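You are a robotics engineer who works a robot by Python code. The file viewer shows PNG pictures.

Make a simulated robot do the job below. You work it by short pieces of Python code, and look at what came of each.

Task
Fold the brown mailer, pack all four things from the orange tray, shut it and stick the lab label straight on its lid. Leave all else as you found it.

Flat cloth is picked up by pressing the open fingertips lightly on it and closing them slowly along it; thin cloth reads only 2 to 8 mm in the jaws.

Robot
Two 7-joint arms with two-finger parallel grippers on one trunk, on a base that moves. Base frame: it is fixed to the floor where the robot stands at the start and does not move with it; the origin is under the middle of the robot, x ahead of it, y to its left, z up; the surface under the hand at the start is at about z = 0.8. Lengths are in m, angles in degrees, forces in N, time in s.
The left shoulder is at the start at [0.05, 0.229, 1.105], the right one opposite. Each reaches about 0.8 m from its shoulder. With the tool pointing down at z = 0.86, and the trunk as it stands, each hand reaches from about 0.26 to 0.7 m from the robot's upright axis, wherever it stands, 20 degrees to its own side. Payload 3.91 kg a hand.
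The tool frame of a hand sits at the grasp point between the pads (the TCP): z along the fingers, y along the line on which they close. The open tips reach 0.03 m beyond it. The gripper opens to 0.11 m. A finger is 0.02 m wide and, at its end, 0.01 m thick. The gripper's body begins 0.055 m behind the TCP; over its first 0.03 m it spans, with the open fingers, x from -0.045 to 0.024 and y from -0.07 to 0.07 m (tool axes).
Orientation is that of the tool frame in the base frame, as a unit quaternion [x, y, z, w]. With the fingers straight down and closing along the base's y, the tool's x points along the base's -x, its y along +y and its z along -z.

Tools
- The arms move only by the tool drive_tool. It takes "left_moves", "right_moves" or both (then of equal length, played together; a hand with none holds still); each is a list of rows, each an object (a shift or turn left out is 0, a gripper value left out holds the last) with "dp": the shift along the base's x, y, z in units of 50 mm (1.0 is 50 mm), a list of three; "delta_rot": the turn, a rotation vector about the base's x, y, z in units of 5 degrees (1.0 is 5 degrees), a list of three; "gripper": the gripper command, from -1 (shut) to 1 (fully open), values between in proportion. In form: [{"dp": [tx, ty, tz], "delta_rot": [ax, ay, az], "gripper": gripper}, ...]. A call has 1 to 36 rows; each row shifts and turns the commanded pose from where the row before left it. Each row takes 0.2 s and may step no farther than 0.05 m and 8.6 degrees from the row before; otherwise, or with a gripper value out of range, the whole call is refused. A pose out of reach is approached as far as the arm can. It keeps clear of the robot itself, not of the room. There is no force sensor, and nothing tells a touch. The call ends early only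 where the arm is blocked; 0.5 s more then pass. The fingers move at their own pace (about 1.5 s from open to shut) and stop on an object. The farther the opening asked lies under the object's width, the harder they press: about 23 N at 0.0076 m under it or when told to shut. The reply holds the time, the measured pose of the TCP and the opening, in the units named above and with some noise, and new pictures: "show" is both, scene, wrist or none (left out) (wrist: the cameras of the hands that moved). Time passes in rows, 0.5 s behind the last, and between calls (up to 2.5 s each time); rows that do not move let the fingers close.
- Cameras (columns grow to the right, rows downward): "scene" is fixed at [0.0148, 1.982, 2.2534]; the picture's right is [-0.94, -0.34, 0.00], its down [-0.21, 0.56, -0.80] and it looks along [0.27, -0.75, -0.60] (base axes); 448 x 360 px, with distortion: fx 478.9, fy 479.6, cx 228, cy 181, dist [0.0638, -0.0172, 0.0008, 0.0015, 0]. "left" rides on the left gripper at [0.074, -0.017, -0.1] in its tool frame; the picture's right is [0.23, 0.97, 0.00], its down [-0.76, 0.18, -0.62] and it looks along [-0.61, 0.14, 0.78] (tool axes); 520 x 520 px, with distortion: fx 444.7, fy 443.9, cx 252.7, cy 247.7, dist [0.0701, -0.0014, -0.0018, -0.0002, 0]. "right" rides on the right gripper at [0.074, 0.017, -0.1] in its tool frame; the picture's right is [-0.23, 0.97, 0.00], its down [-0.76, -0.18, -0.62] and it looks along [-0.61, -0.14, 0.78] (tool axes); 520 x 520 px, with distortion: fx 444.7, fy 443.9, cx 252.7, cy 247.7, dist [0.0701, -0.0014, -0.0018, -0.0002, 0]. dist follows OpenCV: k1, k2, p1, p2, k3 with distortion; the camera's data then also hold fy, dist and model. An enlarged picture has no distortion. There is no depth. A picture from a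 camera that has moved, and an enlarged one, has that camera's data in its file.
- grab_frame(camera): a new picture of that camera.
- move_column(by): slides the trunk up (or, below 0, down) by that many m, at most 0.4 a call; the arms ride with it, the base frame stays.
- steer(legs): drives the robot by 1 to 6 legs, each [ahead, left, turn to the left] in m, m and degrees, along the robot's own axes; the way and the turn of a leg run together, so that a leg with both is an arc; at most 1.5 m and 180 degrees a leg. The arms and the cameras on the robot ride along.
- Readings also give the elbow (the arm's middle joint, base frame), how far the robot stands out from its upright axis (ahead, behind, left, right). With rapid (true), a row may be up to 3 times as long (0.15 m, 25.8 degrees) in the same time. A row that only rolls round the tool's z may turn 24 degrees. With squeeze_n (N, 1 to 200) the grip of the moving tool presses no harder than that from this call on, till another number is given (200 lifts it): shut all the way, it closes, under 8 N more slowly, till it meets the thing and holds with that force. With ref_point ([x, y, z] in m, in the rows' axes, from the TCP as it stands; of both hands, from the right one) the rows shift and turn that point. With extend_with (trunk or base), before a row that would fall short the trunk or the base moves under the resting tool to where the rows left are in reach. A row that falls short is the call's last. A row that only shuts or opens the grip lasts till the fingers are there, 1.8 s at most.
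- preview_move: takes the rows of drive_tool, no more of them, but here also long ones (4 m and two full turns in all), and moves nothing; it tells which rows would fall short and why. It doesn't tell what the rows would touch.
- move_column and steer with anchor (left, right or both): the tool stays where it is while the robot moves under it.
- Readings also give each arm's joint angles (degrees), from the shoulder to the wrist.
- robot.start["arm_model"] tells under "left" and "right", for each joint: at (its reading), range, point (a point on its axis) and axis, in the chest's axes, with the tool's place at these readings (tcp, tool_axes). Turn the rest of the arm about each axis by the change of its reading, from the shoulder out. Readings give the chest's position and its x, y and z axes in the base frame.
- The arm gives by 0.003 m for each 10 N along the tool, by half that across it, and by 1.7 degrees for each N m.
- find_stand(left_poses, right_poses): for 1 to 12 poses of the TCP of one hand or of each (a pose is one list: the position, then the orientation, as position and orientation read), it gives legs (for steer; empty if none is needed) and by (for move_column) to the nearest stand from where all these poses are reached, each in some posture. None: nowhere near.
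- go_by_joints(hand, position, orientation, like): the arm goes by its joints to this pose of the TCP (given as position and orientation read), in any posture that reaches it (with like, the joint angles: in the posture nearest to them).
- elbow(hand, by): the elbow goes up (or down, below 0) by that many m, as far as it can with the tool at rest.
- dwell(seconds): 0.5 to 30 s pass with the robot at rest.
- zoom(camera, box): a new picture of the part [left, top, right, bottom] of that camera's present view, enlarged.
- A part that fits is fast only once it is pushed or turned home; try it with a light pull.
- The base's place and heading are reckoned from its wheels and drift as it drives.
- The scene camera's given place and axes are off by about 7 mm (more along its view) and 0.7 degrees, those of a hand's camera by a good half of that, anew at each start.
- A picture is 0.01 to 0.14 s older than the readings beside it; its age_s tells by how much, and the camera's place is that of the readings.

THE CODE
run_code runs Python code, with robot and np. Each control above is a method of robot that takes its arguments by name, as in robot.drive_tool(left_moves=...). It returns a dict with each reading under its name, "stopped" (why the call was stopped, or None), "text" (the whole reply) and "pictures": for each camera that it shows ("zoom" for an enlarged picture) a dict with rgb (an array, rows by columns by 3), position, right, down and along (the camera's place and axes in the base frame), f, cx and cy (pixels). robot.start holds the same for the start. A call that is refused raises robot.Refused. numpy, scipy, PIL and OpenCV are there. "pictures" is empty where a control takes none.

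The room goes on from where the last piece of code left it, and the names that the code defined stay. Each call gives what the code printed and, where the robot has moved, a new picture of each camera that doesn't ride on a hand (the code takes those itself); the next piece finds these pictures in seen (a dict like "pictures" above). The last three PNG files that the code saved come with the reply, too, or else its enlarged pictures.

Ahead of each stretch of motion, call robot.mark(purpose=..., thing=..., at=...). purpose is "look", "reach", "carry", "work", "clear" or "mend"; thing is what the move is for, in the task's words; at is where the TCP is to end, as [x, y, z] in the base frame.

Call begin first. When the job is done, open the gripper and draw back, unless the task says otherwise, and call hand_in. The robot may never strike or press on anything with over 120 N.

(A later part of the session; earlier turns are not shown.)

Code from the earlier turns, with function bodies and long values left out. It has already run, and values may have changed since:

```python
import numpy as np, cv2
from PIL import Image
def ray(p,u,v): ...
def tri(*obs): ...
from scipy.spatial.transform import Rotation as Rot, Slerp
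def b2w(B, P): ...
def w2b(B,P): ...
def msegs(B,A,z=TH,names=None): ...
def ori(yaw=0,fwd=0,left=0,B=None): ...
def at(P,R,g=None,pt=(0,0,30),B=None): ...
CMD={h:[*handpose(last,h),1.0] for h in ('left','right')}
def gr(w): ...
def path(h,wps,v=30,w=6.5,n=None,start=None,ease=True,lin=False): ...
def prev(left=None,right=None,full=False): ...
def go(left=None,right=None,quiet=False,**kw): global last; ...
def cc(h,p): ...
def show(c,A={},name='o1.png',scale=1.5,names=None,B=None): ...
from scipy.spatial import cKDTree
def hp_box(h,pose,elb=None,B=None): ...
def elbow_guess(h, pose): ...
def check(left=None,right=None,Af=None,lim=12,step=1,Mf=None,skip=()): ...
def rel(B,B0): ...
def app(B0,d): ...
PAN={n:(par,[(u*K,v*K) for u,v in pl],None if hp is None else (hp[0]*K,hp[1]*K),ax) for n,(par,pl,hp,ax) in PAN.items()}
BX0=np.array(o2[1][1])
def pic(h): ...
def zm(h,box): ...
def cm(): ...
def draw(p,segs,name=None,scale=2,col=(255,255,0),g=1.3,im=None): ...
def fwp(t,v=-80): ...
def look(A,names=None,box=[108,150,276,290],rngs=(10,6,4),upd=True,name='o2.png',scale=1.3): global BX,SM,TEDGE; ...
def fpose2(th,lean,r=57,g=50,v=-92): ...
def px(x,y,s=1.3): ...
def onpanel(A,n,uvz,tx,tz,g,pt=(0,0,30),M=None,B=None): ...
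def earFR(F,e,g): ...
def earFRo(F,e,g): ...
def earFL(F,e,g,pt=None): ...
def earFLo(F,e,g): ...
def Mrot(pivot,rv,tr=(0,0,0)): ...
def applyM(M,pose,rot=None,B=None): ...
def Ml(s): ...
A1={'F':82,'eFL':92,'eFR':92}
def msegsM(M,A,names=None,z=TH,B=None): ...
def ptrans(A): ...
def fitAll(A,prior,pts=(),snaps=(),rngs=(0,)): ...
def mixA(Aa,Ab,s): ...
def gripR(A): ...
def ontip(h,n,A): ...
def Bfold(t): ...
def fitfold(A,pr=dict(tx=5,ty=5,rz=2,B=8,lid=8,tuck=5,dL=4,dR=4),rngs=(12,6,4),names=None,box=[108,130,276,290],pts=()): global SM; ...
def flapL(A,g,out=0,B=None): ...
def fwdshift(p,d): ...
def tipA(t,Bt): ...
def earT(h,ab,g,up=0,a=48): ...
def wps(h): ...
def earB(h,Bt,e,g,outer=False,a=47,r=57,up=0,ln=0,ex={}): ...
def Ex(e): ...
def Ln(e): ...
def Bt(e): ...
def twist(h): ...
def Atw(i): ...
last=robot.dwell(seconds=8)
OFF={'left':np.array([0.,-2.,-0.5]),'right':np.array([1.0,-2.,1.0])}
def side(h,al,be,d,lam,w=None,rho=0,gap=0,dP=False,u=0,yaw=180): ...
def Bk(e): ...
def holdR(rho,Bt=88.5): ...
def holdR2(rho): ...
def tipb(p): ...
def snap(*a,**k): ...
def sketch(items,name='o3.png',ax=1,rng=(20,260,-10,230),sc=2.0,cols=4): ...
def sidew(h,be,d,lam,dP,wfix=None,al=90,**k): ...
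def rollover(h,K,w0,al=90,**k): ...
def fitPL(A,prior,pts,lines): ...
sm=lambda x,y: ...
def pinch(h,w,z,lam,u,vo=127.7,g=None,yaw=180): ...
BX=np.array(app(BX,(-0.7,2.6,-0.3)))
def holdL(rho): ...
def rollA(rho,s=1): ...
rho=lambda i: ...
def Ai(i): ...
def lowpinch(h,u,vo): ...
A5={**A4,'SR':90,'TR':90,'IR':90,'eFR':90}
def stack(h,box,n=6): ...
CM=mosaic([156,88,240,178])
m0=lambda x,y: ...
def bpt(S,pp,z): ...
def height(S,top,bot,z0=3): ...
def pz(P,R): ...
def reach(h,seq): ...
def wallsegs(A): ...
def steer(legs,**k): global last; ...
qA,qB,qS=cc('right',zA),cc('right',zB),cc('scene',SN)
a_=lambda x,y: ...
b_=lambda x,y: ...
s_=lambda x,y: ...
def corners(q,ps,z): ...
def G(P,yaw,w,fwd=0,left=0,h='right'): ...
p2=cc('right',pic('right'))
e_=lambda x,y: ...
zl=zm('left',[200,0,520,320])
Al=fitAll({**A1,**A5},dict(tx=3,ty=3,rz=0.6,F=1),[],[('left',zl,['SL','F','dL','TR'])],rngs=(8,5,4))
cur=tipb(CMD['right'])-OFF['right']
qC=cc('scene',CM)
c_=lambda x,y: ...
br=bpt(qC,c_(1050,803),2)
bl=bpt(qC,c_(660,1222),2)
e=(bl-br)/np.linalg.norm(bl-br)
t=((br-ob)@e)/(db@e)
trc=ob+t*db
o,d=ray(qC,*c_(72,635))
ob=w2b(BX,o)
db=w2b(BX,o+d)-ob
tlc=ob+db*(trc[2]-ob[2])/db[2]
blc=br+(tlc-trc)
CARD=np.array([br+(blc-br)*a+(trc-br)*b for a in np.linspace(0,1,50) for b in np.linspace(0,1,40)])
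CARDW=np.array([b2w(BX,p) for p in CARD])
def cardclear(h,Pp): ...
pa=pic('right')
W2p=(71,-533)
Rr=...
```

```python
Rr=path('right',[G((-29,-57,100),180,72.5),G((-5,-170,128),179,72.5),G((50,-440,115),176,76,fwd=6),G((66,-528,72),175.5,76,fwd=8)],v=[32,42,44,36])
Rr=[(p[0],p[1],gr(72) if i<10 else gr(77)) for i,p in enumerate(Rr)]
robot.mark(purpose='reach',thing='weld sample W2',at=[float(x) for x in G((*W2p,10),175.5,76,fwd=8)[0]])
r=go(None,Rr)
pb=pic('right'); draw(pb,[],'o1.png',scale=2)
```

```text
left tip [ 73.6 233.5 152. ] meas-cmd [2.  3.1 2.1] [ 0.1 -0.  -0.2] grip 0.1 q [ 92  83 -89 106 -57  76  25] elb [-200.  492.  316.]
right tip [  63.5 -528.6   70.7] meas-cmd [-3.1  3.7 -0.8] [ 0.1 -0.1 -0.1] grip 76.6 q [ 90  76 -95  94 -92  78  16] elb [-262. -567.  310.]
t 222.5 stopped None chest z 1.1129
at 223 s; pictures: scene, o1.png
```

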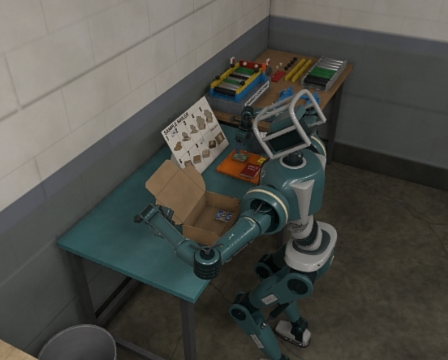

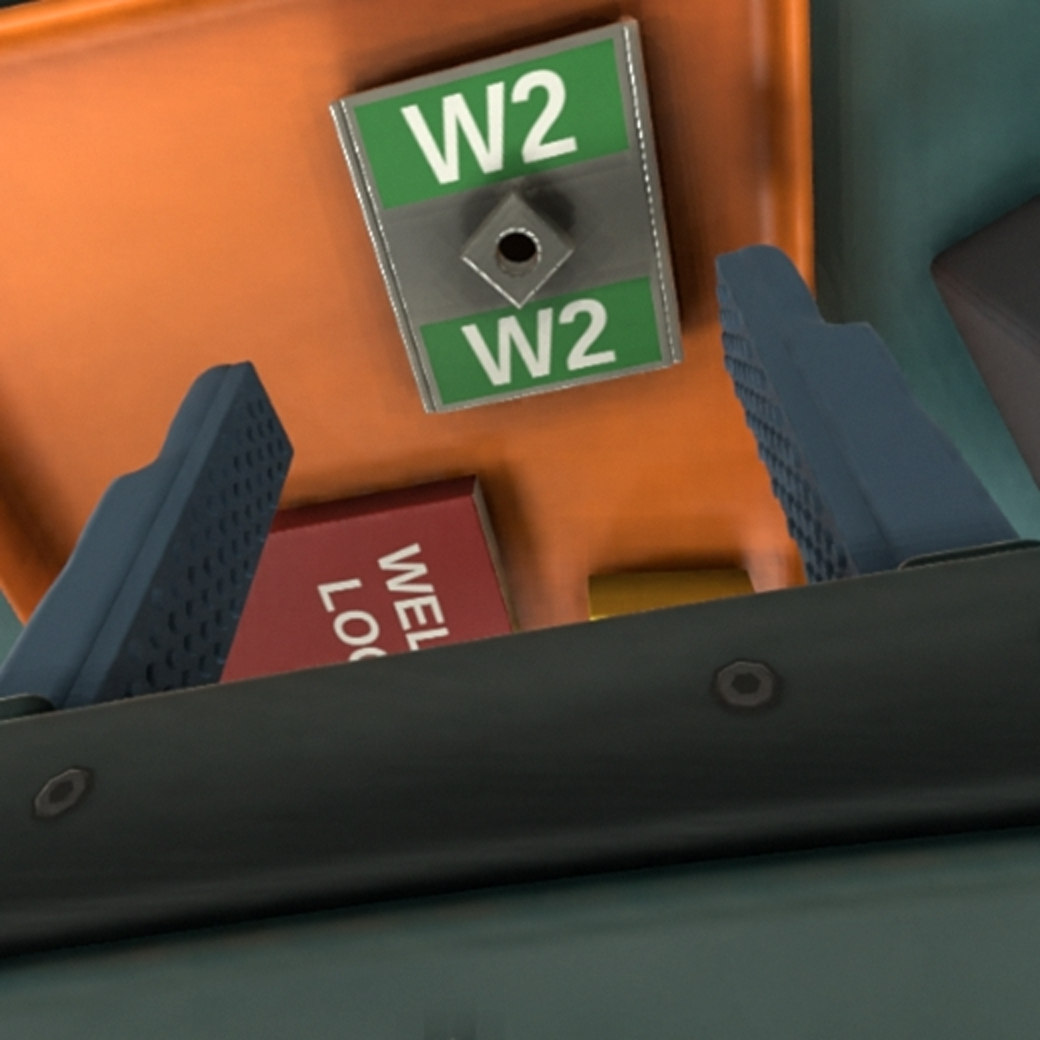

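```python
qb=cc('right',pb); f_=lambda x,y:px(x,y,2)
for z in (18,20,22):
    Q=corners(qb,[f_(329,104),f_(637,21),f_(682,361),f_(427,414)],z); e=np.roll(Q,-1,0)-Q; print(z,Q.mean(0).round(1),np.linalg.norm(e,axis=1).round(1),np.degrees(np.arctan2(e[:,1],e[:,0])).round(1))
print('tri',w2b(BX,tri((qA,*a_(230,563)),(qb,*f_(427,414)))[0]).round(1),w2b(BX,tri((qA,*a_(596,509)),(qb,*f_(329,104)))[0]).round(1),w2b(BX,tri((qB,*b_(1392,510)),(qb,*f_(473,478)))[0]).round(1))
print('rim outer',corners(qb,[f_(812,50),f_(815,280)],20).round(1),'fillet',corners(qb,[f_(762,100),f_(765,220)],7).round(1))
print('nuts feet',corners(qb,[f_(588,575),f_(748,569)],5).round(1))
Q=corners(qb,[f_(329,104),f_(637,21),f_(682,361),f_(427,414)],20); W2p=Q.mean(0)[:2]
```

```text
18 [  69.4 -532.8   18. ] [62.4 70.2 61.9 70.3] [-94.3 175.3  85.9  -4.2]
20 [  69.9 -533.    20. ] [61.8 69.5 61.2 69.6] [-94.3 175.3  85.9  -4.2]
22 [  70.4 -533.2   22. ] [61.1 68.8 60.6 68.9] [-94.3 175.3  85.9  -4.2]
tri [  38.4 -500.3   21.9] [ 107.6 -505.4   22.4] [  12.1 -503.2   13.4]
rim outer [[  87.2 -596.6   20. ]
 [  42.9 -591.7   20. ]] fillet [[  79.2 -588.8    7. ]
 [  54.8 -585.7    7. ]]
nuts feet [[ -30.  -522.2    5. ]
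 [ -40.4 -565.9    5. ]]
at 223 s; pictures: none, as the robot has not moved
```

```python
OFF['right']=np.array([1.5,-4,0.0])
Rr=path('right',[G((*W2p,11.5),175.8,72,fwd=8)],v=22)
Rr=[(p[0],p[1],gr(72)) for p in Rr]; Rr+=[(Rr[-1][0],Rr[-1][1],-1)]
r=go(None,Rr)
pb=pic('right'); qb=cc('right',pb); draw(pb,[],'o1.png',scale=2)
```

```text
left tip [ 73.6 233.4 151.9] meas-cmd [2. 3. 2.] [ 0.1  0.1 -0.2] grip 0.1 q [ 93  83 -88 106 -57  77  26] elb [-199.  493.  307.]
right tip [  70.6 -533.6   11.5] meas-cmd [-0.8  3.3  0. ] [ 0.2 -0.1  0.1] grip 61.6 q [ 84  74 -97  90 -93  70  15] elb [-251. -568.  292.]
t 224.6 stopped None chest z 1.1062
at 225 s; pictures: scene, o1.png
```

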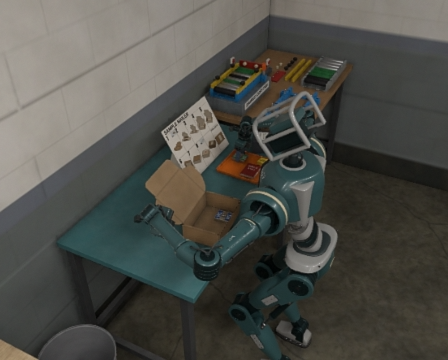

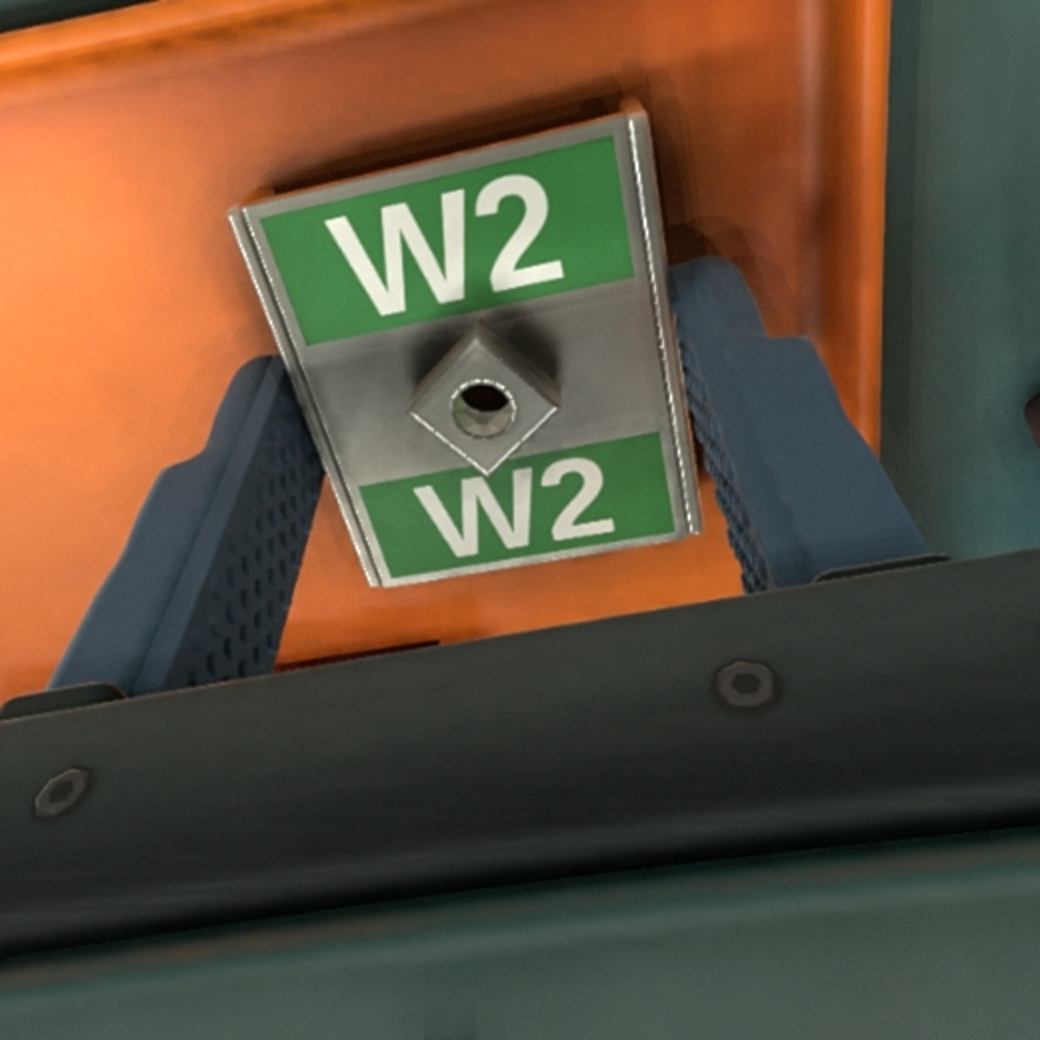

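```python
Q=corners(qb,[f_(227,212),f_(648,109),f_(703,533),f_(369,587)],20); print('W2',Q.mean(0).round(1),np.linalg.norm(np.roll(Q,-1,0)-Q,axis=1).round(1))
Q1=corners(cc('right',pa),[e_(161,180),e_(457,108),e_(494,377),e_(268,418)],18); print('W1 in box',Q1.round(1).tolist())
OFF['right']=np.array([-1.5,-2.6,0.3])
cur=tipb(CMD['right'])-OFF['right']
uu=43
Rr=path('right',[G(cur+[-4,6,45],176,None,fwd=8),G((40,-370,120),178,None,fwd=8),G((30,-115,128),180,None,fwd=8),G((uu-4,-54,92),180,None,fwd=8),G((uu,-52,40),180,None,fwd=8),G((uu,-52,8.5),180,None,fwd=8)],v=[25,42,42,30,26,18])
check(None,Rr,A5,lim=15); prev(None,Rr)
print([tipb(p).round().tolist() for p in Rr])
```

```text
W2 [  70.1 -532.9   20. ] [62.3 70.7 62.3 70. ]
W1 in box [[4.1, -27.6, 18.0], [4.4, -89.5, 18.0], [-66.8, -90.0, 18.0], [-67.3, -27.2, 18.0]]
20 rows; close: {'Rfing-table': (7.4, 19), 'Rfing-base': (4.5, 19), 'Rbody-SR': (11.8, 19), 'Rbody-TR': (8.5, 19), 'Rbody-IR': (8.5, 19)}
20 rows: every row is in reach
[[71.0, -537.0, 25.0], [68.0, -533.0, 48.0], [65.0, -523.0, 68.0], [57.0, -493.0, 87.0], [49.0, -450.0, 104.0], [41.0, -403.0, 116.0], [38.0, -362.0, 121.0], [36.0, -320.0, 123.0], [34.0, -277.0, 125.0], [32.0, -234.0, 126.0], [31.0, -192.0, 127.0], [29.0, -153.0, 128.0], [29.0, -120.0, 128.0], [31.0, -88.0, 121.0], [35.0, -62.0, 103.0], [39.0, -56.0, 83.0], [41.0, -55.0, 56.0], [41.0, -55.0, 34.0], [41.0, -55.0, 16.0], [41.0, -55.0, 9.0]]
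at 225 s; pictures: scene
```

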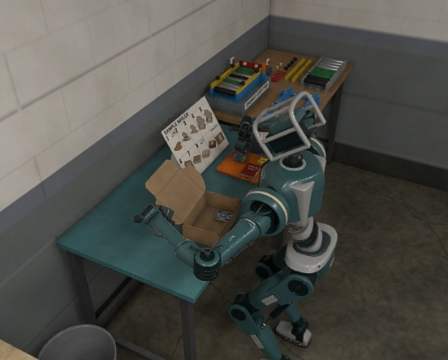

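```python
robot.mark(purpose='carry',thing='weld sample W2',at=[float(x) for x in Rr[-1][0]])
r=go(None,Rr+[(Rr[-1][0],Rr[-1][1],gr(72))])
pa2=pic('right')
Q2=None
Rr=path('right',[G((uu-10,-52,102),182,72,fwd=8),G((15,-170,128),205,72,fwd=5),G((-14,-370,112),255,88),G((-20,-436,66),265.5,88)],v=[32,42,44,34])
Rr=[(p[0],p[1],gr(72) if i<7 else gr(80) if i<9 else gr(88)) for i,p in enumerate(Rr)]
check(None,Rr,A5,lim=8); prev(None,Rr)
draw(cc('right',pa2),msegs(BX,A5,names=['base','B','IR']),'o1.png',scale=1.4)
```

```text
left tip [ 73.6 233.4 151.8] meas-cmd [2.  3.  1.9] [ 0.1  0.1 -0.2] grip 0.1 q [ 93  83 -88 106 -56  77  26] elb [-197.  489.  308.]
right tip [ 42.6 -49.2   6.9] meas-cmd [ 0.9  5.4 -1.9] [-0.  -0.4 -0.1] grip 72.7 q [  86   13 -100  104 -105   80   88] elb [ -26. -346.  277.]
t 229.1 stopped None chest z 1.1029
18 rows; close: {}
18 rows: every row is in reach
at 229 s; pictures: scene, o1.png
```

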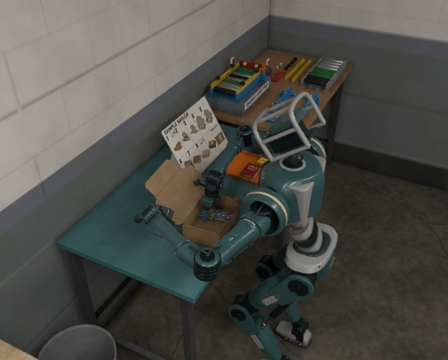

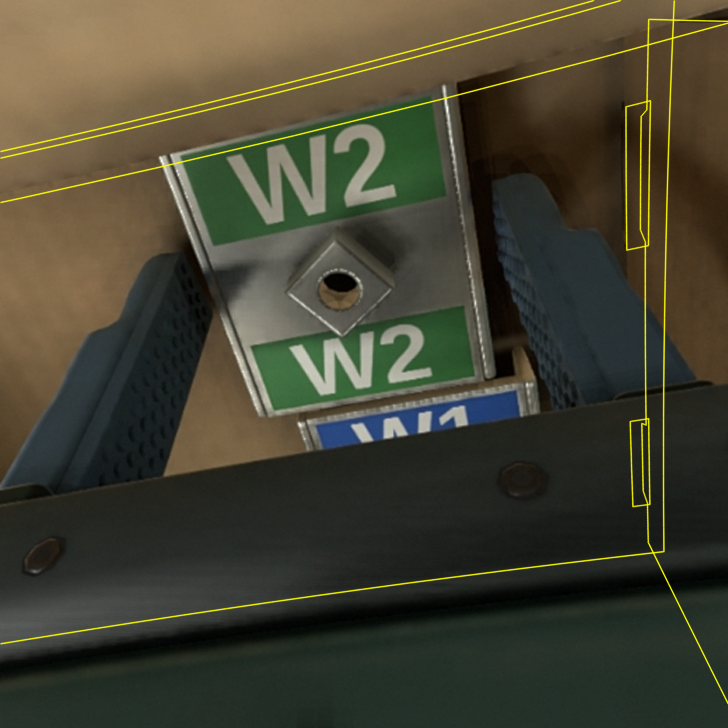

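```python
OFF['right']=np.array([0.5,-4,0.5])
robot.mark(purpose='reach',thing='weld log book',at=[float(x) for x in G((-21,-447,9),265.5,88)[0]])
r=go(None,Rr)
pb=pic('right'); qb=cc('right',pb); draw(pb,[],'o1.png',scale=2)
```

```text
left tip [ 73.6 233.4 151.9] meas-cmd [2. 3. 2.] [ 0.1 -0.  -0.2] grip 0.1 q [ 93  83 -88 106 -57  77  26] elb [-198.  489.  309.]
right tip [ -22.7 -434.6   65.6] meas-cmd [-1.2  3.8 -0.7] [0.4 0.1 0. ] grip 87.6 q [ 87  81 -90 118 -92  87 -55] elb [-289. -574.  301.]
t 233.3 stopped None chest z 1.1063
at 233 s; pictures: scene, o1.png
```

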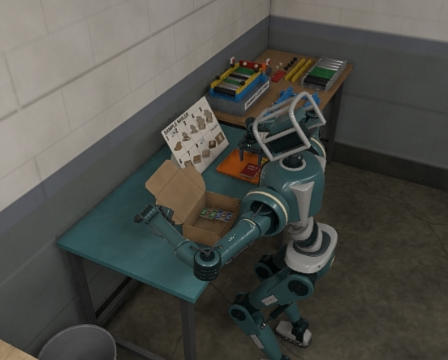

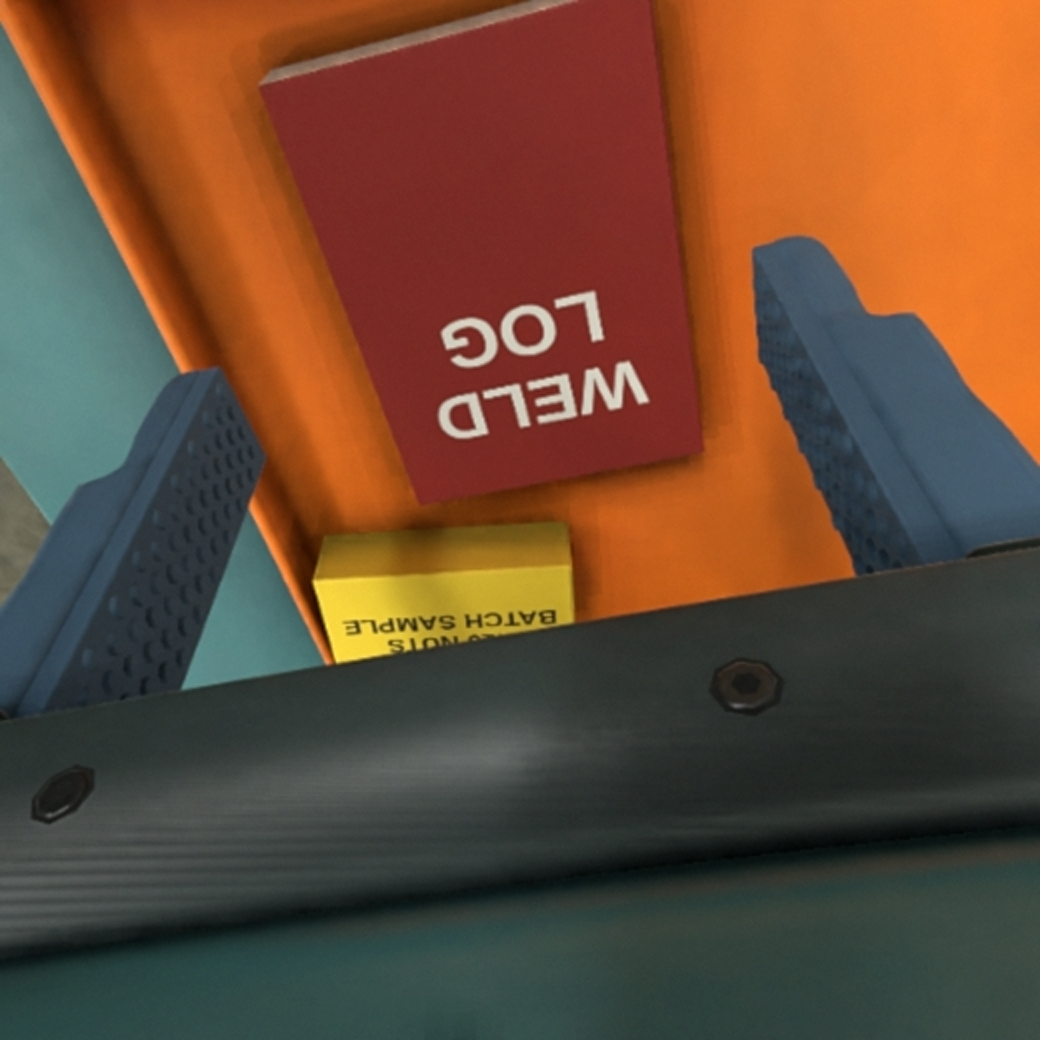

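```python
Q=corners(qb,[f_(260,87),f_(421,505),f_(702,452)],15); e=np.diff(Q,axis=0); print(Q.round(1),np.linalg.norm(e,axis=1).round(1),np.degrees(np.arctan2(e[:,1],e[:,0])).round(1))
bk=(Q[0]+Q[2])/2; print('book',bk)
NT=corners(qb,[f_(313,579),f_(571,564)],23); NF=corners(qb,[f_(325,535),f_(569,522)],5); print('nuts top',NT.round(1),'feet',NF.round(1))
print('rim',corners(qb,[f_(0,20),f_(180,375),f_(330,664)],20).round(1))
Rr=path('right',[G((bk[0],bk[1],8.0),265.3,87)],v=22)
Rr=[(p[0],p[1],gr(88)) for p in Rr]; Rr+=[(Rr[-1][0],Rr[-1][1],-1)]
r=go(None,Rr)
pb2=pic('right'); qb2=cc('right',pb2); draw(pb2,[],'o1.png',scale=2)
```

```text
[[ -55.5 -390.9   15. ]
 [ -63.5 -496.    15. ]
 [  10.7 -501.8   15. ]] [105.4  74.4] [-94.3  -4.5]
book [ -22.4112 -446.39     15.    ]
nuts top [[ -97.8 -505.3   23. ]
 [ -29.6 -521.6   23. ]] feet [[ -97.3 -505.1    5. ]
 [ -29.1 -522.     5. ]]
rim [[ -92.2 -367.7   20. ]
 [-100.4 -439.7   20. ]
 [-109.6 -541.2   20. ]]
left tip [ 73.6 233.4 151.9] meas-cmd [2. 3. 2.] [ 0.1 -0.  -0.2] grip 0.1 q [ 93  83 -88 106 -57  77  26] elb [-198.  489.  309.]
right tip [ -22.5 -447.3    8.9] meas-cmd [-0.5  2.8  0.4] [0.4 0.1 0.2] grip 74.2 q [ 80  81 -94 114 -97  78 -57] elb [-289. -574.  291.]
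t 235.4 stopped None chest z 1.1063
at 235 s; pictures: scene, o1.png
```

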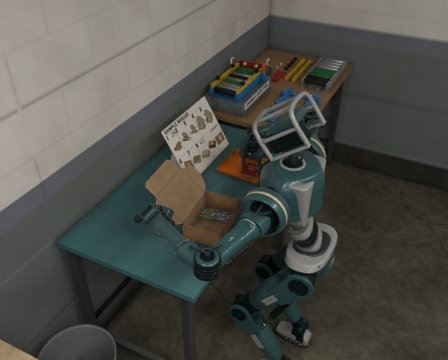

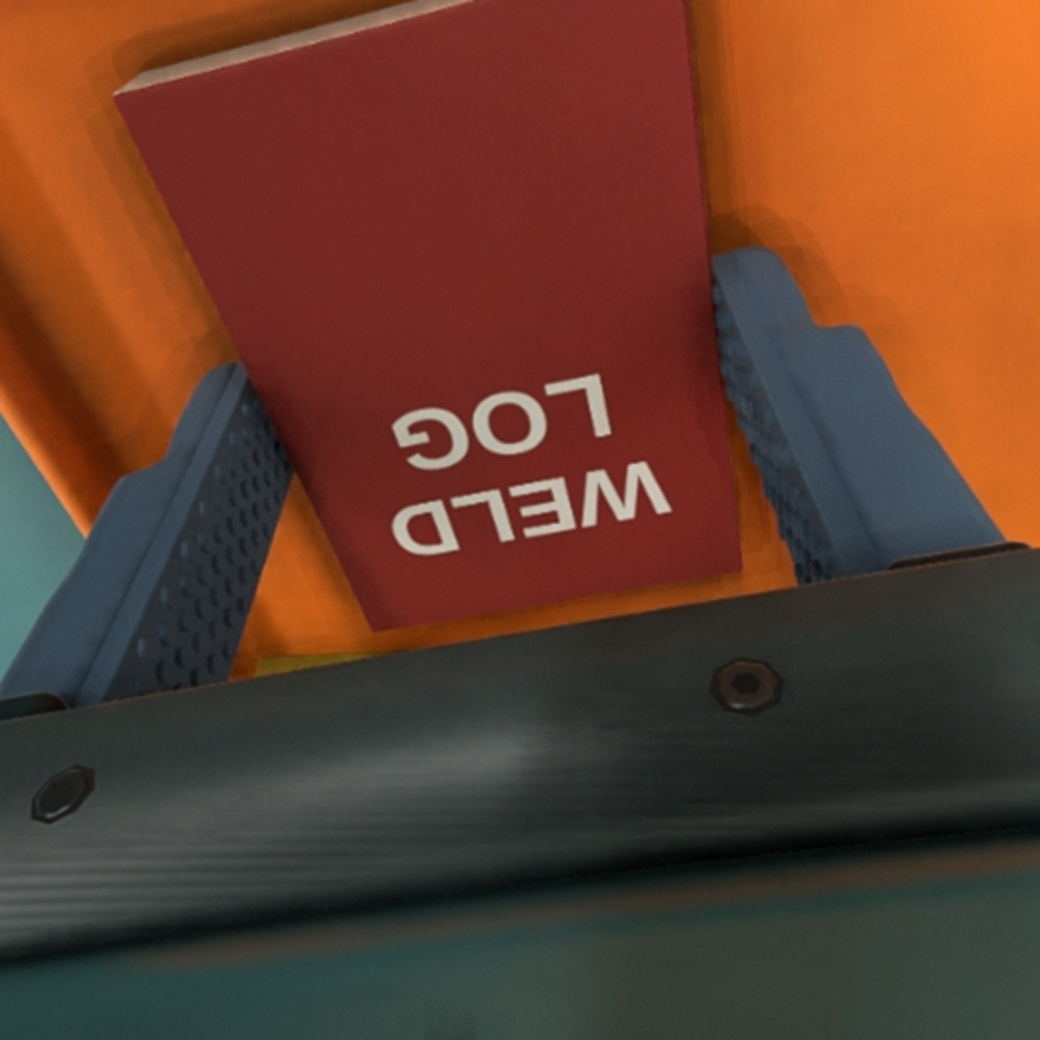

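```python
cur=tipb(CMD['right'])-OFF['right']
OFF['right']=np.array([-0.5,-4.5,1.0])
Rr=path('right',[G(cur+[2,8,45],265.5,None),G((-12,-300,118),267,None),G((-2,-30,122),270,None),G((0,41,88),270,None),G((0,43,40),270,None),G((0,43,7),270,None)],v=[25,42,42,30,26,18])
check(None,Rr,A5,lim=15); prev(None,Rr)
print([tipb(p).round().tolist() for p in Rr])
```

```text
20 rows; close: {'Rfing-base': (5.0, 19), 'Rfing-table': (8.0, 19)}
20 rows: every row is in reach
[[-22.0, -450.0, 21.0], [-21.0, -445.0, 45.0], [-20.0, -434.0, 66.0], [-18.0, -402.0, 89.0], [-15.0, -358.0, 108.0], [-13.0, -313.0, 118.0], [-11.0, -274.0, 120.0], [-9.0, -232.0, 121.0], [-8.0, -188.0, 122.0], [-6.0, -145.0, 122.0], [-5.0, -104.0, 123.0], [-3.0, -65.0, 123.0], [-2.0, -32.0, 123.0], [-1.0, 1.0, 116.0], [-1.0, 29.0, 100.0], [-0.0, 37.0, 82.0], [-0.0, 38.0, 55.0], [-0.0, 38.0, 33.0], [-0.0, 38.0, 15.0], [-0.0, 38.0, 8.0]]
at 235 s; pictures: scene
```

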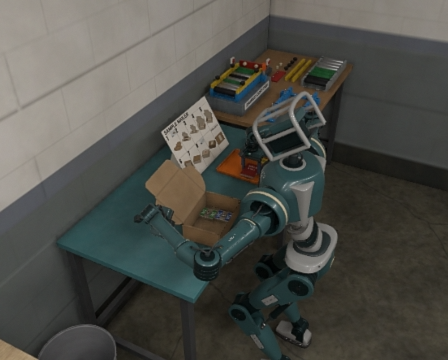

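```python
robot.mark(purpose='carry',thing='weld log book',at=[float(x) for x in Rr[-1][0]])
r=go(None,Rr+[(Rr[-1][0],Rr[-1][1],gr(85))])
pa3=pic('right')
OFF['right']=np.array([0.5,-3.5,0.3])
Rr=path('right',[G((0,38,100),268,85),G((-8,-90,125),245,85),G((-55,-450,105),178,56),G((-72,-532,62),166.5,54)],v=[32,42,44,34])
ws=[85]*8+[77,69,61]+[54]*30
Rr=[(p[0],p[1],gr(ws[i])) for i,p in enumerate(Rr)]
check(None,Rr,A5,lim=8); prev(None,Rr)
draw(cc('right',pa3),msegs(BX,A5,names=['base','B','IL']),'o1.png',scale=1.4)
```

```text
left tip [ 73.6 233.4 151.9] meas-cmd [2. 3. 2.] [ 0.1 -0.  -0.2] grip 0.1 q [ 91  83 -86 106 -57  78  26] elb [-199.  490.  304.]
right tip [-1.2 43.1  5.6] meas-cmd [-0.5  4.4 -2.4] [ 0.4  0.3 -0. ] grip 85.3 q [  85   -4 -100   91  -94   80    0] elb [ -17. -254.  275.]
t 239.9 stopped None chest z 1.1042
21 rows; close: {}
21 rows: every row is in reach
at 240 s; pictures: scene, o1.png
```

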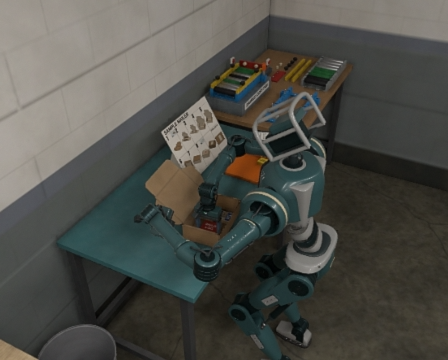

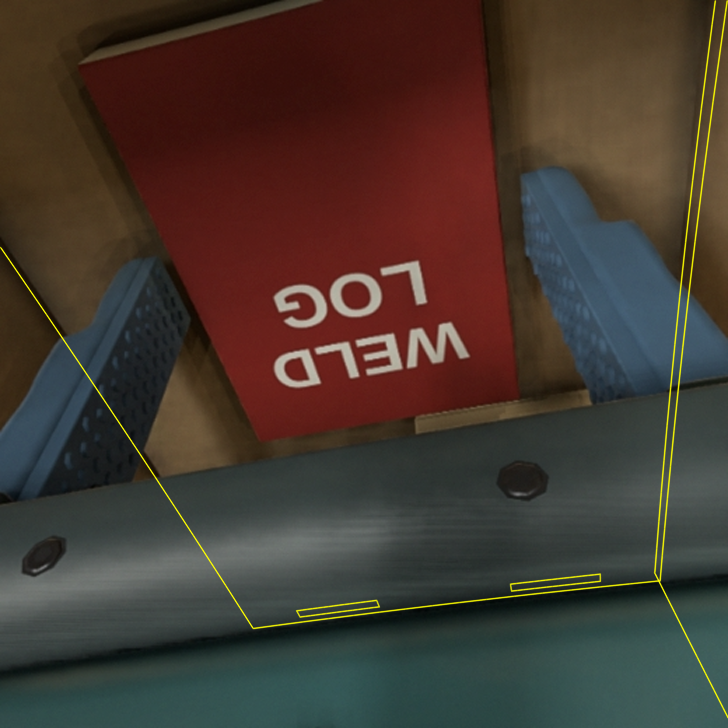

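```python
robot.mark(purpose='reach',thing='box of M10 nuts',at=[float(x) for x in G((-72,-533,12),166.5,54)[0]])
r=go(None,Rr)
pb=pic('right'); qb=cc('right',pb); draw(pb,[],'o1.png',scale=2)
```

```text
left tip [ 73.6 233.4 151.9] meas-cmd [2. 3. 2.] [ 0.1 -0.  -0.2] grip 0.1 q [ 91  83 -86 106 -57  77  26] elb [-196.  489.  307.]
right tip [ -72.3 -533.3   60.5] meas-cmd [-1.   2.2 -1.8] [-0.  -0.3  0.2] grip 54.4 q [ 87  96 -92 113 -92  85  25] elb [-371. -574.  306.]
t 244.5 stopped None chest z 1.1058
at 245 s; pictures: scene, o1.png
```

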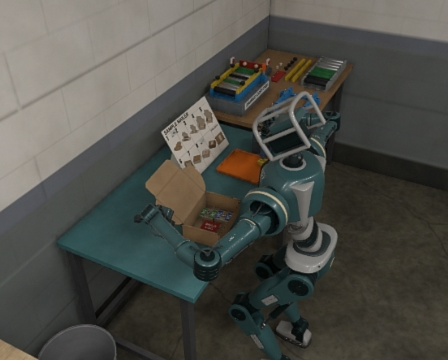

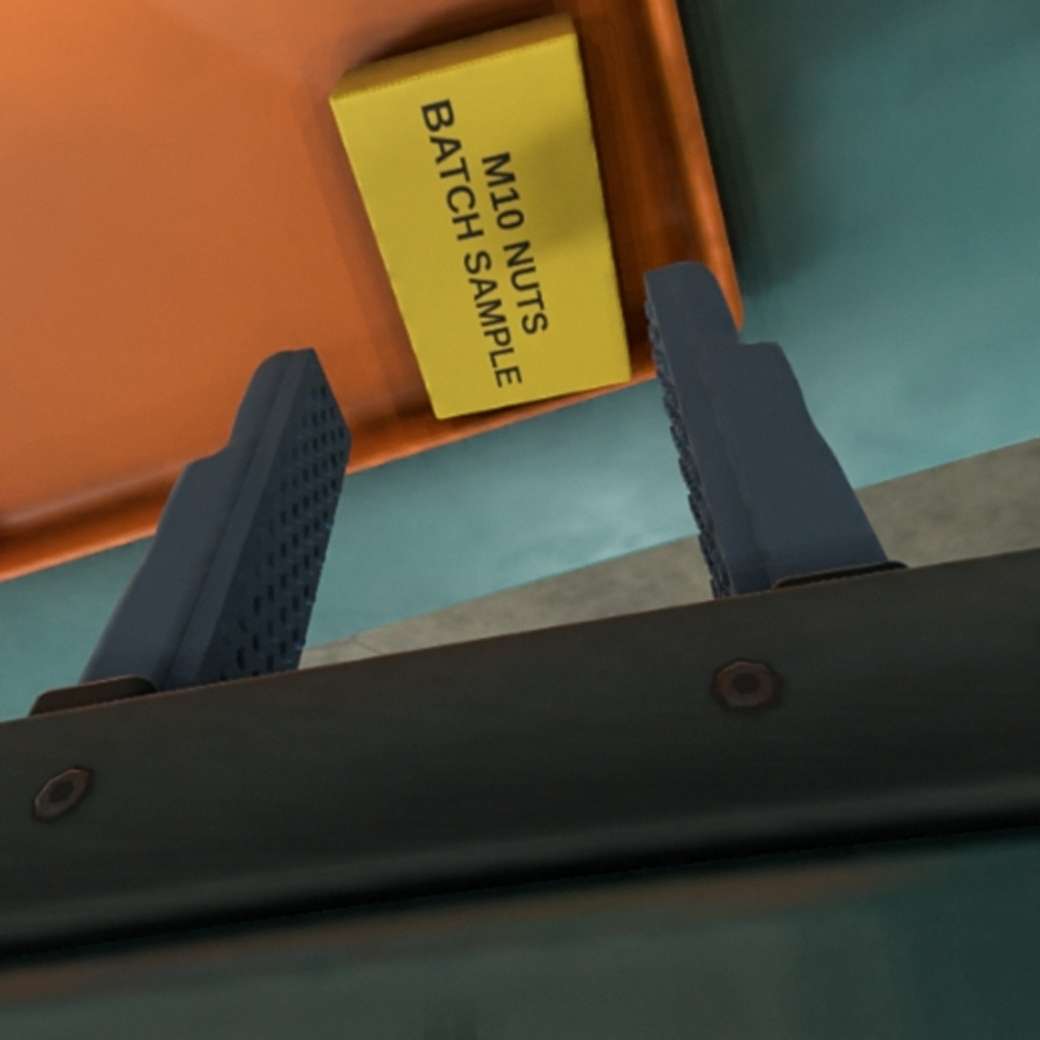

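```python
Q=corners(qb,[f_(329,98),f_(576,31),f_(631,380),f_(437,419)],23); e=np.roll(Q,-1,0)-Q; print(Q.round(1).tolist(),Q.mean(0).round(1),np.linalg.norm(e,axis=1).round(1),np.degrees(np.arctan2(e[:,1],e[:,0])).round(1))
ctr=Q.mean(0); ang=np.radians(-13.5); ex=np.array([np.cos(ang),np.sin(ang),0]); ey=np.array([-np.sin(ang),np.cos(ang),0])
for nme,ps,z in (('rim outer',[f_(677,0),f_(712,170),f_(744,315)],19),('rim inner',[f_(650,20),f_(690,190),f_(708,255)],20)):
    R_=corners(qb,ps,z)-ctr; print(nme,(R_@ex).round(1),(R_@ey).round(1))
print('hand now',((w2b(BX,np.array(last['right_position']))-ctr)@ex).round(1),((w2b(BX,np.array(last['right_position']))-ctr)@ey).round(1))
draw(zm('right',[260,0,400,200]),[],'o1.png',scale=2,g=1.8)
```

```text
[[-29.5, -521.6, 23.0], [-39.5, -565.5, 23.0], [-108.0, -548.8, 23.0], [-97.6, -505.3, 23.0]] [ -68.7 -535.3   23. ] [45.  70.5 44.8 70. ] [-102.9  166.3   76.6  -13.4]
rim outer [ 35.1   5.1 -27.2] [-40.3 -44.  -48.3]
rim inner [ 33.4   2.7 -11.4] [-35.4 -39.5 -41.8]
hand now -4.2 1.0
at 245 s; pictures: o1.png
```

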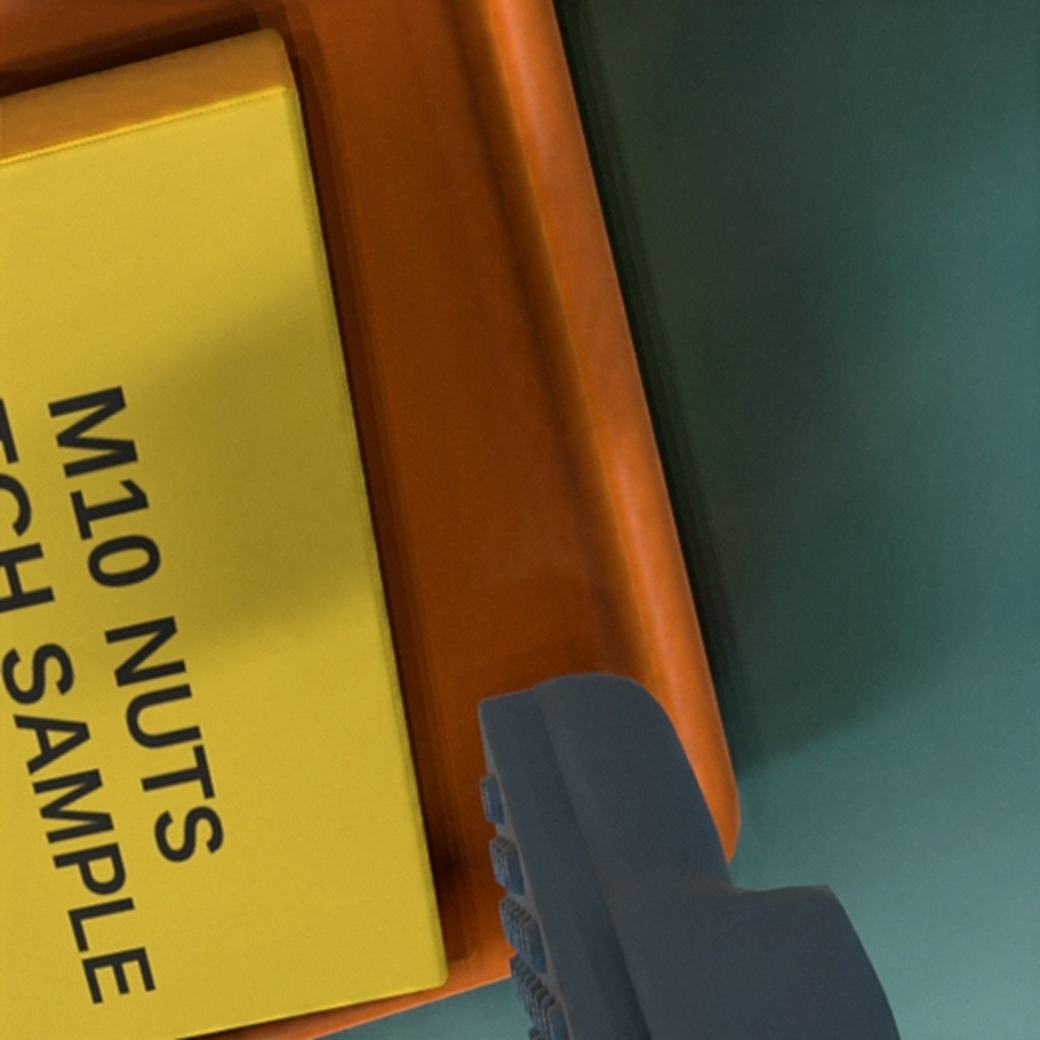

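```python
Rp=tuple(CMD['right'])
Rr=path('right',[fwdshift(Rp,(0,0,-48))],v=20); Rr=[(p[0],p[1],Rp[2]) for p in Rr]; Rr+=[(Rr[-1][0],Rr[-1][1],-1)]
r=go(None,Rr)
pb2=pic('right'); draw(pb2,[],'o1.png',scale=1.4)
cur=tipb(CMD['right'])
OFF['right']=np.array([0,-4.3,2.0]); cur=cur-OFF['right']
Rr=path('right',[G(cur+[2,3,42],166.5,None),G((-48,-380,118),171,None),G((-10,-40,124),180,None),G((-4,44,88),180,None),G((-4,47,50),180,None),G((-4,47,20.5),180,None)],v=[24,42,42,30,26,18])
check(None,Rr,A5,lim=15); prev(None,Rr)
```

```text
left tip [ 73.6 233.4 151.9] meas-cmd [2. 3. 2.] [ 0.1 -0.  -0.2] grip 0.1 q [ 91  83 -86 106 -57  77  26] elb [-196.  489.  307.]
right tip [ -71.9 -531.6   13.5] meas-cmd [-0.6  4.  -0.8] [-0.1 -0.3  0.2] grip 44.4 q [ 82  95 -96 112 -95  76  26] elb [-363. -573.  304.]
t 246.6 stopped None chest z 1.1058
22 rows; close: {}
22 rows: every row is in reach
at 247 s; pictures: scene, o1.png
```

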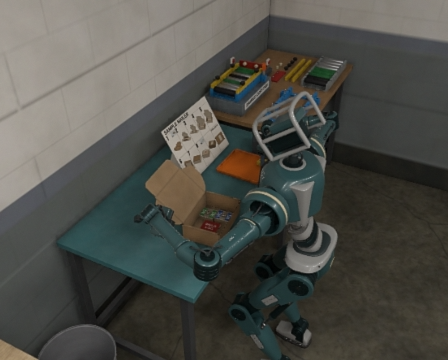

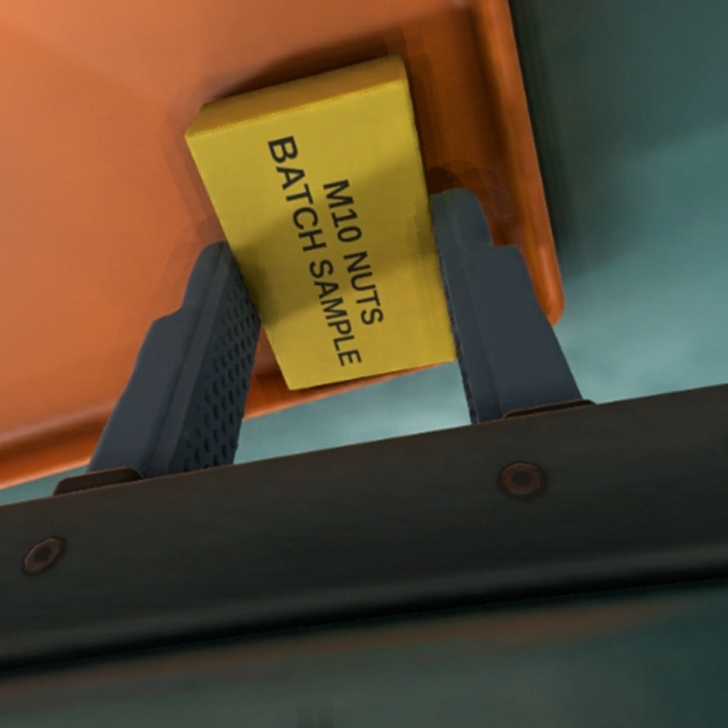

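```python
Rr=path('right',[G(cur+[2,3,42],166.5,None),G((-48,-380,118),171,None),G((-10,-40,124),180,None),G((-4,44,88),180,None),G((-4,47,50),180,None),G((-4,47,21),180,None)],v=[24,42,42,30,26,18])
robot.mark(purpose='carry',thing='box of M10 nuts',at=[float(x) for x in Rr[-1][0]])
r=go(None,Rr+[(Rr[-1][0],Rr[-1][1],gr(57))])
c=cm()
show(c,None,'o1.png',scale=1.4)
Af=fitfold(A5,pr=dict(tx=3,ty=3,rz=1,B=2,lid=5,F=3,dL=3,dR=3,tuck=3),names=['lid','tuck','dL','dR','F','SL'],rngs=(6,4))
```

```text
left tip [ 73.6 233.4 151.9] meas-cmd [2. 3. 2.] [ 0.1 -0.  -0.2] grip 0.1 q [ 88  83 -83 106 -57  78  26] elb [-199.  492.  305.]
right tip [-7.3 46.7 21.4] meas-cmd [-3.5  4.  -1.6] [ 0.1 -0.3  0.2] grip 57.3 q [  88   -4 -100   93  -93   80   92] elb [ -17. -249.  290.]
t 251.5 stopped None chest z 1.1054
{'tx': 0.7, 'ty': 0.4, 'rz': 0.2, 'B': 87.7, 'lid': -47.8, 'F': 84.5, 'dL': 9.4, 'dR': 1.0, 'tuck': 1.9} pt res [] edges [55] med 0.16
at 252 s; pictures: scene, o1.png, o2.png
```

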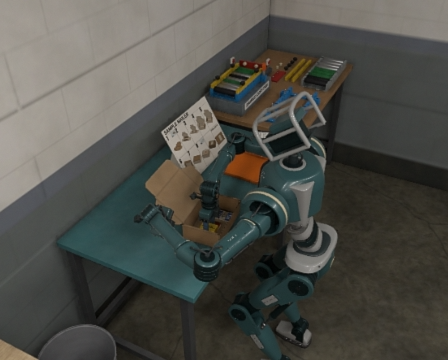

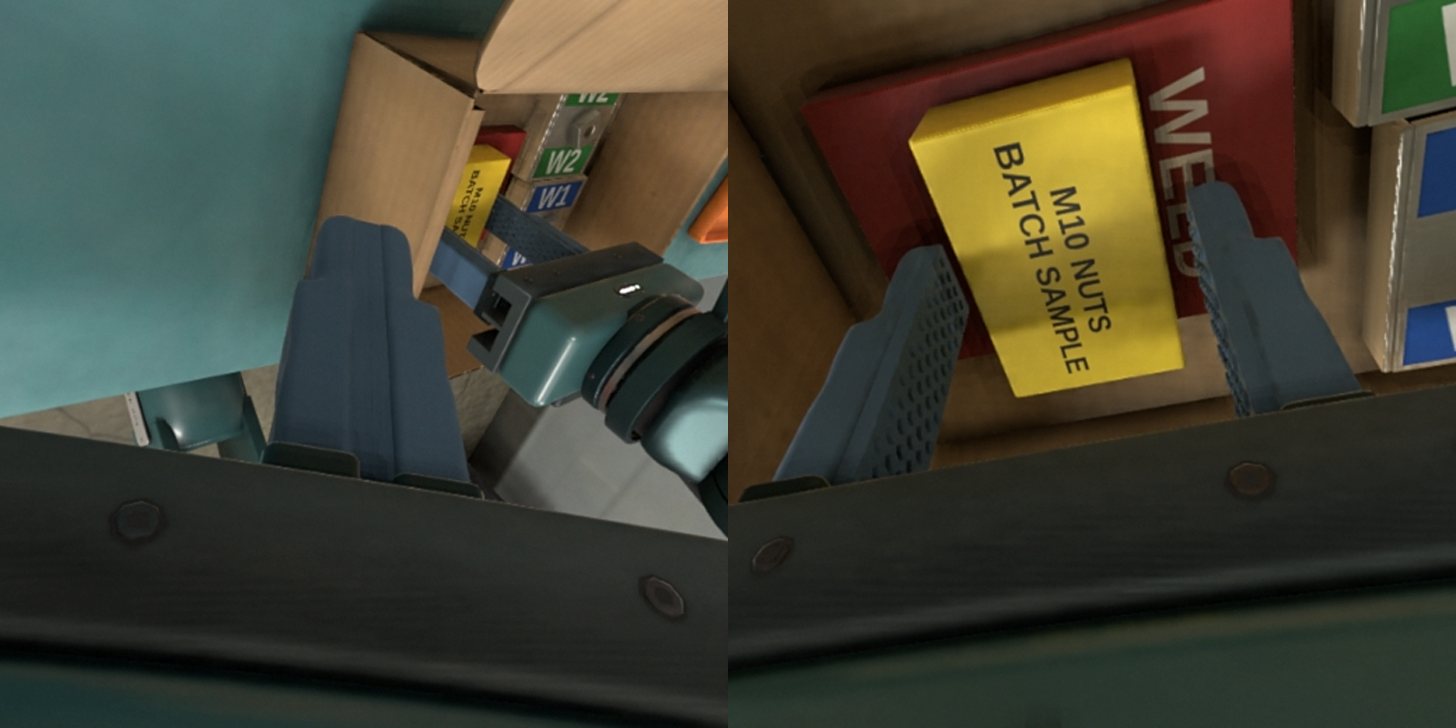

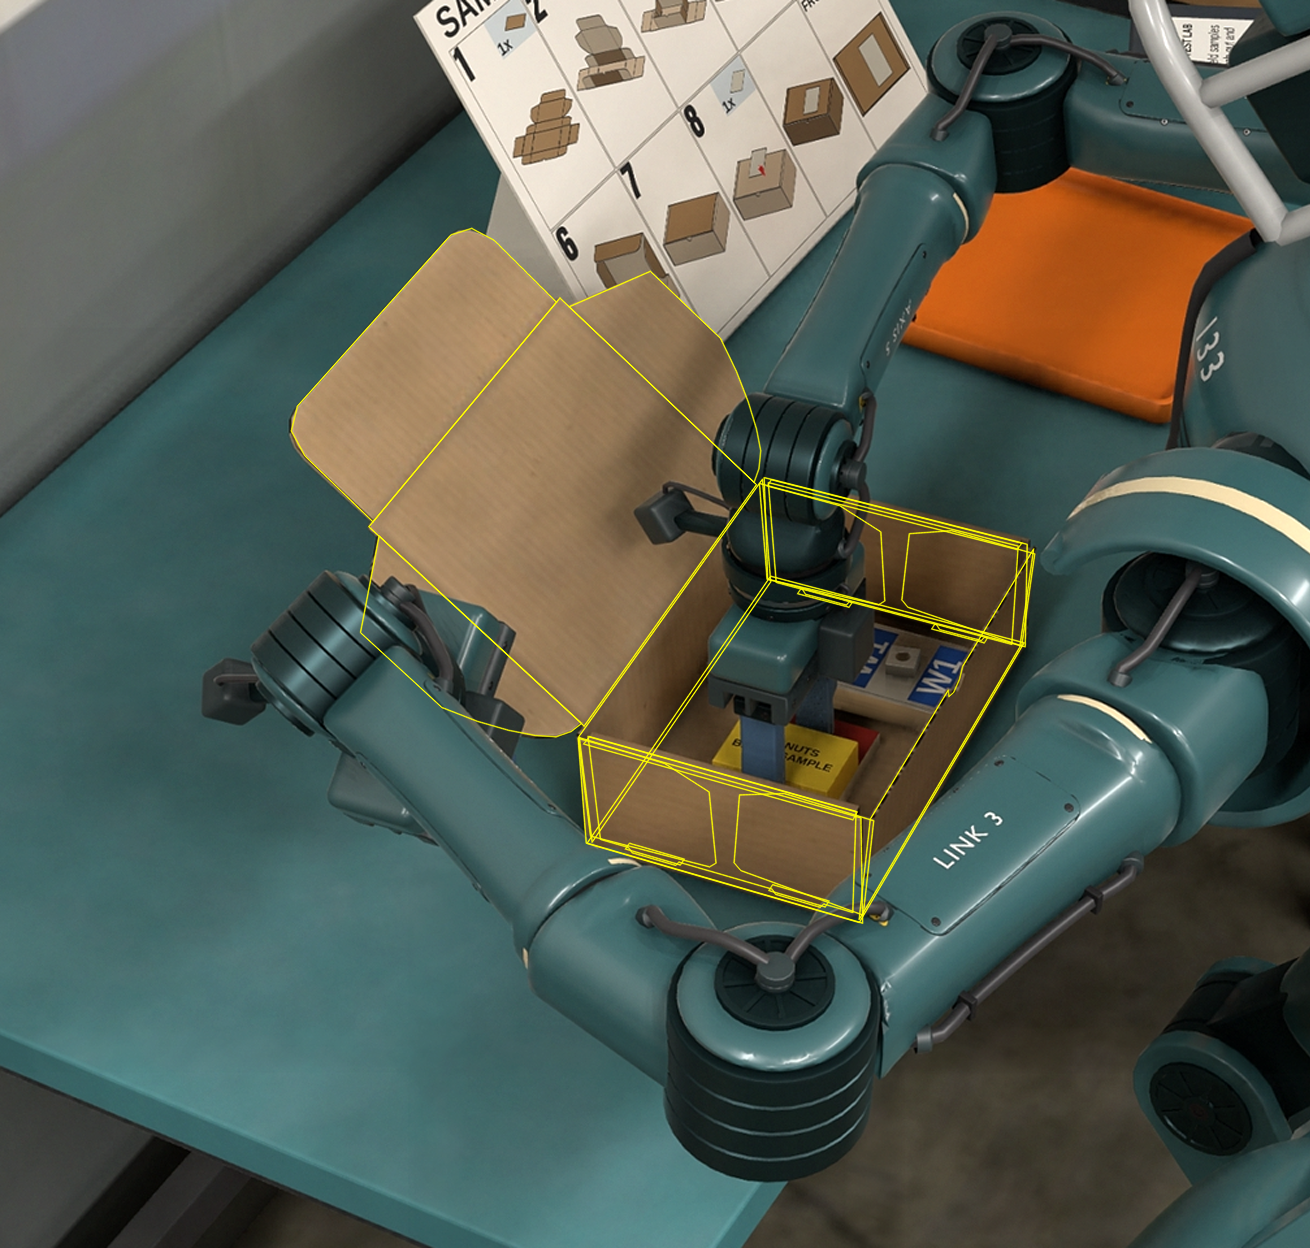

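```python
from matplotlib.path import Path as MPath
```

```text
Traceback (most recent call last):
  File "code128", line 1, in <module>
    from matplotlib.path import Path as MPath
ModuleNotFoundError: No module named 'matplotlib'
at 252 s; pictures: none, as the robot has not moved
```

```python
BX=np.array(app(BX,(0.7,1.0,0.2))); TEDGE=-181.6-rel(BX,BX0)[0]
A5.update({'B':87.5,'lid':-47.6,'dL':9.4,'dR':1.2,'tuck':2})
def boxsurf(x,y,z,st=1.5):
    X,Y,Z=[np.linspace(a,b,max(2,int((b-a)/st)+1)) for a,b in (x,y,z)]
    P=np.array(np.meshgrid(X,Y,Z,indexing='ij')).reshape(3,-1).T
    m=np.isin(P[:,0],x)|np.isin(P[:,1],y)|np.isin(P[:,2],z); return P[m]
FING=np.vstack([boxsurf((-10,10),(-9.5,9.5),(8,30)),boxsurf((-10,10),(-15,15),(-55,8),2.0)])-[0,0,30]
def inpoly(poly,P):
    poly=np.array(poly); sg=[]
    for a,b in zip(poly,np.roll(poly,-1,0)):
        if np.linalg.norm(b-a)>1e-6: sg.append((b[0]-a[0])*(P[:,1]-a[1])-(b[1]-a[1])*(P[:,0]-a[0]))
    sg=np.array(sg); return (sg>=0).all(0)|(sg<=0).all(0)
def touch(h,A,n,uv,R,gap=0,keep=False):
    """closed fingertip on the outer face of panel n, tip centre over flat point uv (keep: the contact itself at uv)"""
    T=ptrans(A)[n]; Rb=(Rot.from_euler('z',-BX[3],degrees=True)*R).as_matrix()
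    Fp=FING@Rb.T@T[:3,:3]; uv=np.array(uv,float)
    if keep:
        m=Fp[:,2]>Fp[:,2].max()-0.5; uv=uv-Fp[m,:2].mean(0)
    m=inpoly(PAN[n][1],Fp[:,:2]+uv); t=Fp[m,2].max()+gap
    return at((T@np.array([*uv,-t,1]))[:3]+OFF[h],R,-1)
def AL(th,dl,dr=None,tk=2,Bt=88.5): return {**A5,'B':Bt,'lid':th-Bt,'dL':dl,'dR':dl if dr is None else dr,'tuck':tk}
OFF['left']=np.array([-2,-3,-1.5]); OFF['right']=np.array([1,-4,1.0])
def flap(h,th,dl,lam,r=115,hh=47,gap=0,Bt=88.5):
    s=1 if h=='left' else -1
    return touch(h,AL(th,dl,Bt=Bt),'dL' if s>0 else 'dR',(160.8+r,s*(114.9+hh)),ori(180,left=-s*lam),gap)
KK=np.array([(40,0,36,50),(42.5,10,36,50),(46,22,36,50),(51,37,36,50),(55,52,37,49),(61,66,39,47),(70,79,41,45),(82,90,43,44),(92,95,45,43)],float)
def kk(t): return [np.interp(t,np.arange(len(KK)),KK[:,k]) for k in range(4)]
for t in range(len(KK)):
    th,dl,lam,hh=kk(t); print(KK[t],tipb(flap('left',th,max(dl,9.4),lam,hh=hh)).round(),tipb(flap('right',th,max(dl,1.2),lam,hh=hh)).round())
```

```text
[40.  0. 36. 50.] [187. 167. 133.] [ 197. -170.  127.]
[42.5 10.  36.  50. ] [183. 167. 139.] [ 186. -174.  142.]
[46. 22. 36. 50.] [166. 168. 157.] [ 169. -175.  160.]
[51. 37. 36. 50.] [144. 164. 176.] [ 147. -171.  179.]
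[55. 52. 37. 49.] [124. 154. 190.] [ 127. -161.  192.]
[61. 66. 39. 47.] [105. 143. 197.] [ 108. -150.  200.]
[70. 79. 41. 45.] [ 82. 131. 201.] [  85. -138.  203.]
[82. 90. 43. 44.] [ 55. 120. 198.] [  58. -127.  201.]
[92. 95. 45. 43.] [ 35. 117. 192.] [  38. -124.  194.]
at 252 s; pictures: none, as the robot has not moved
```

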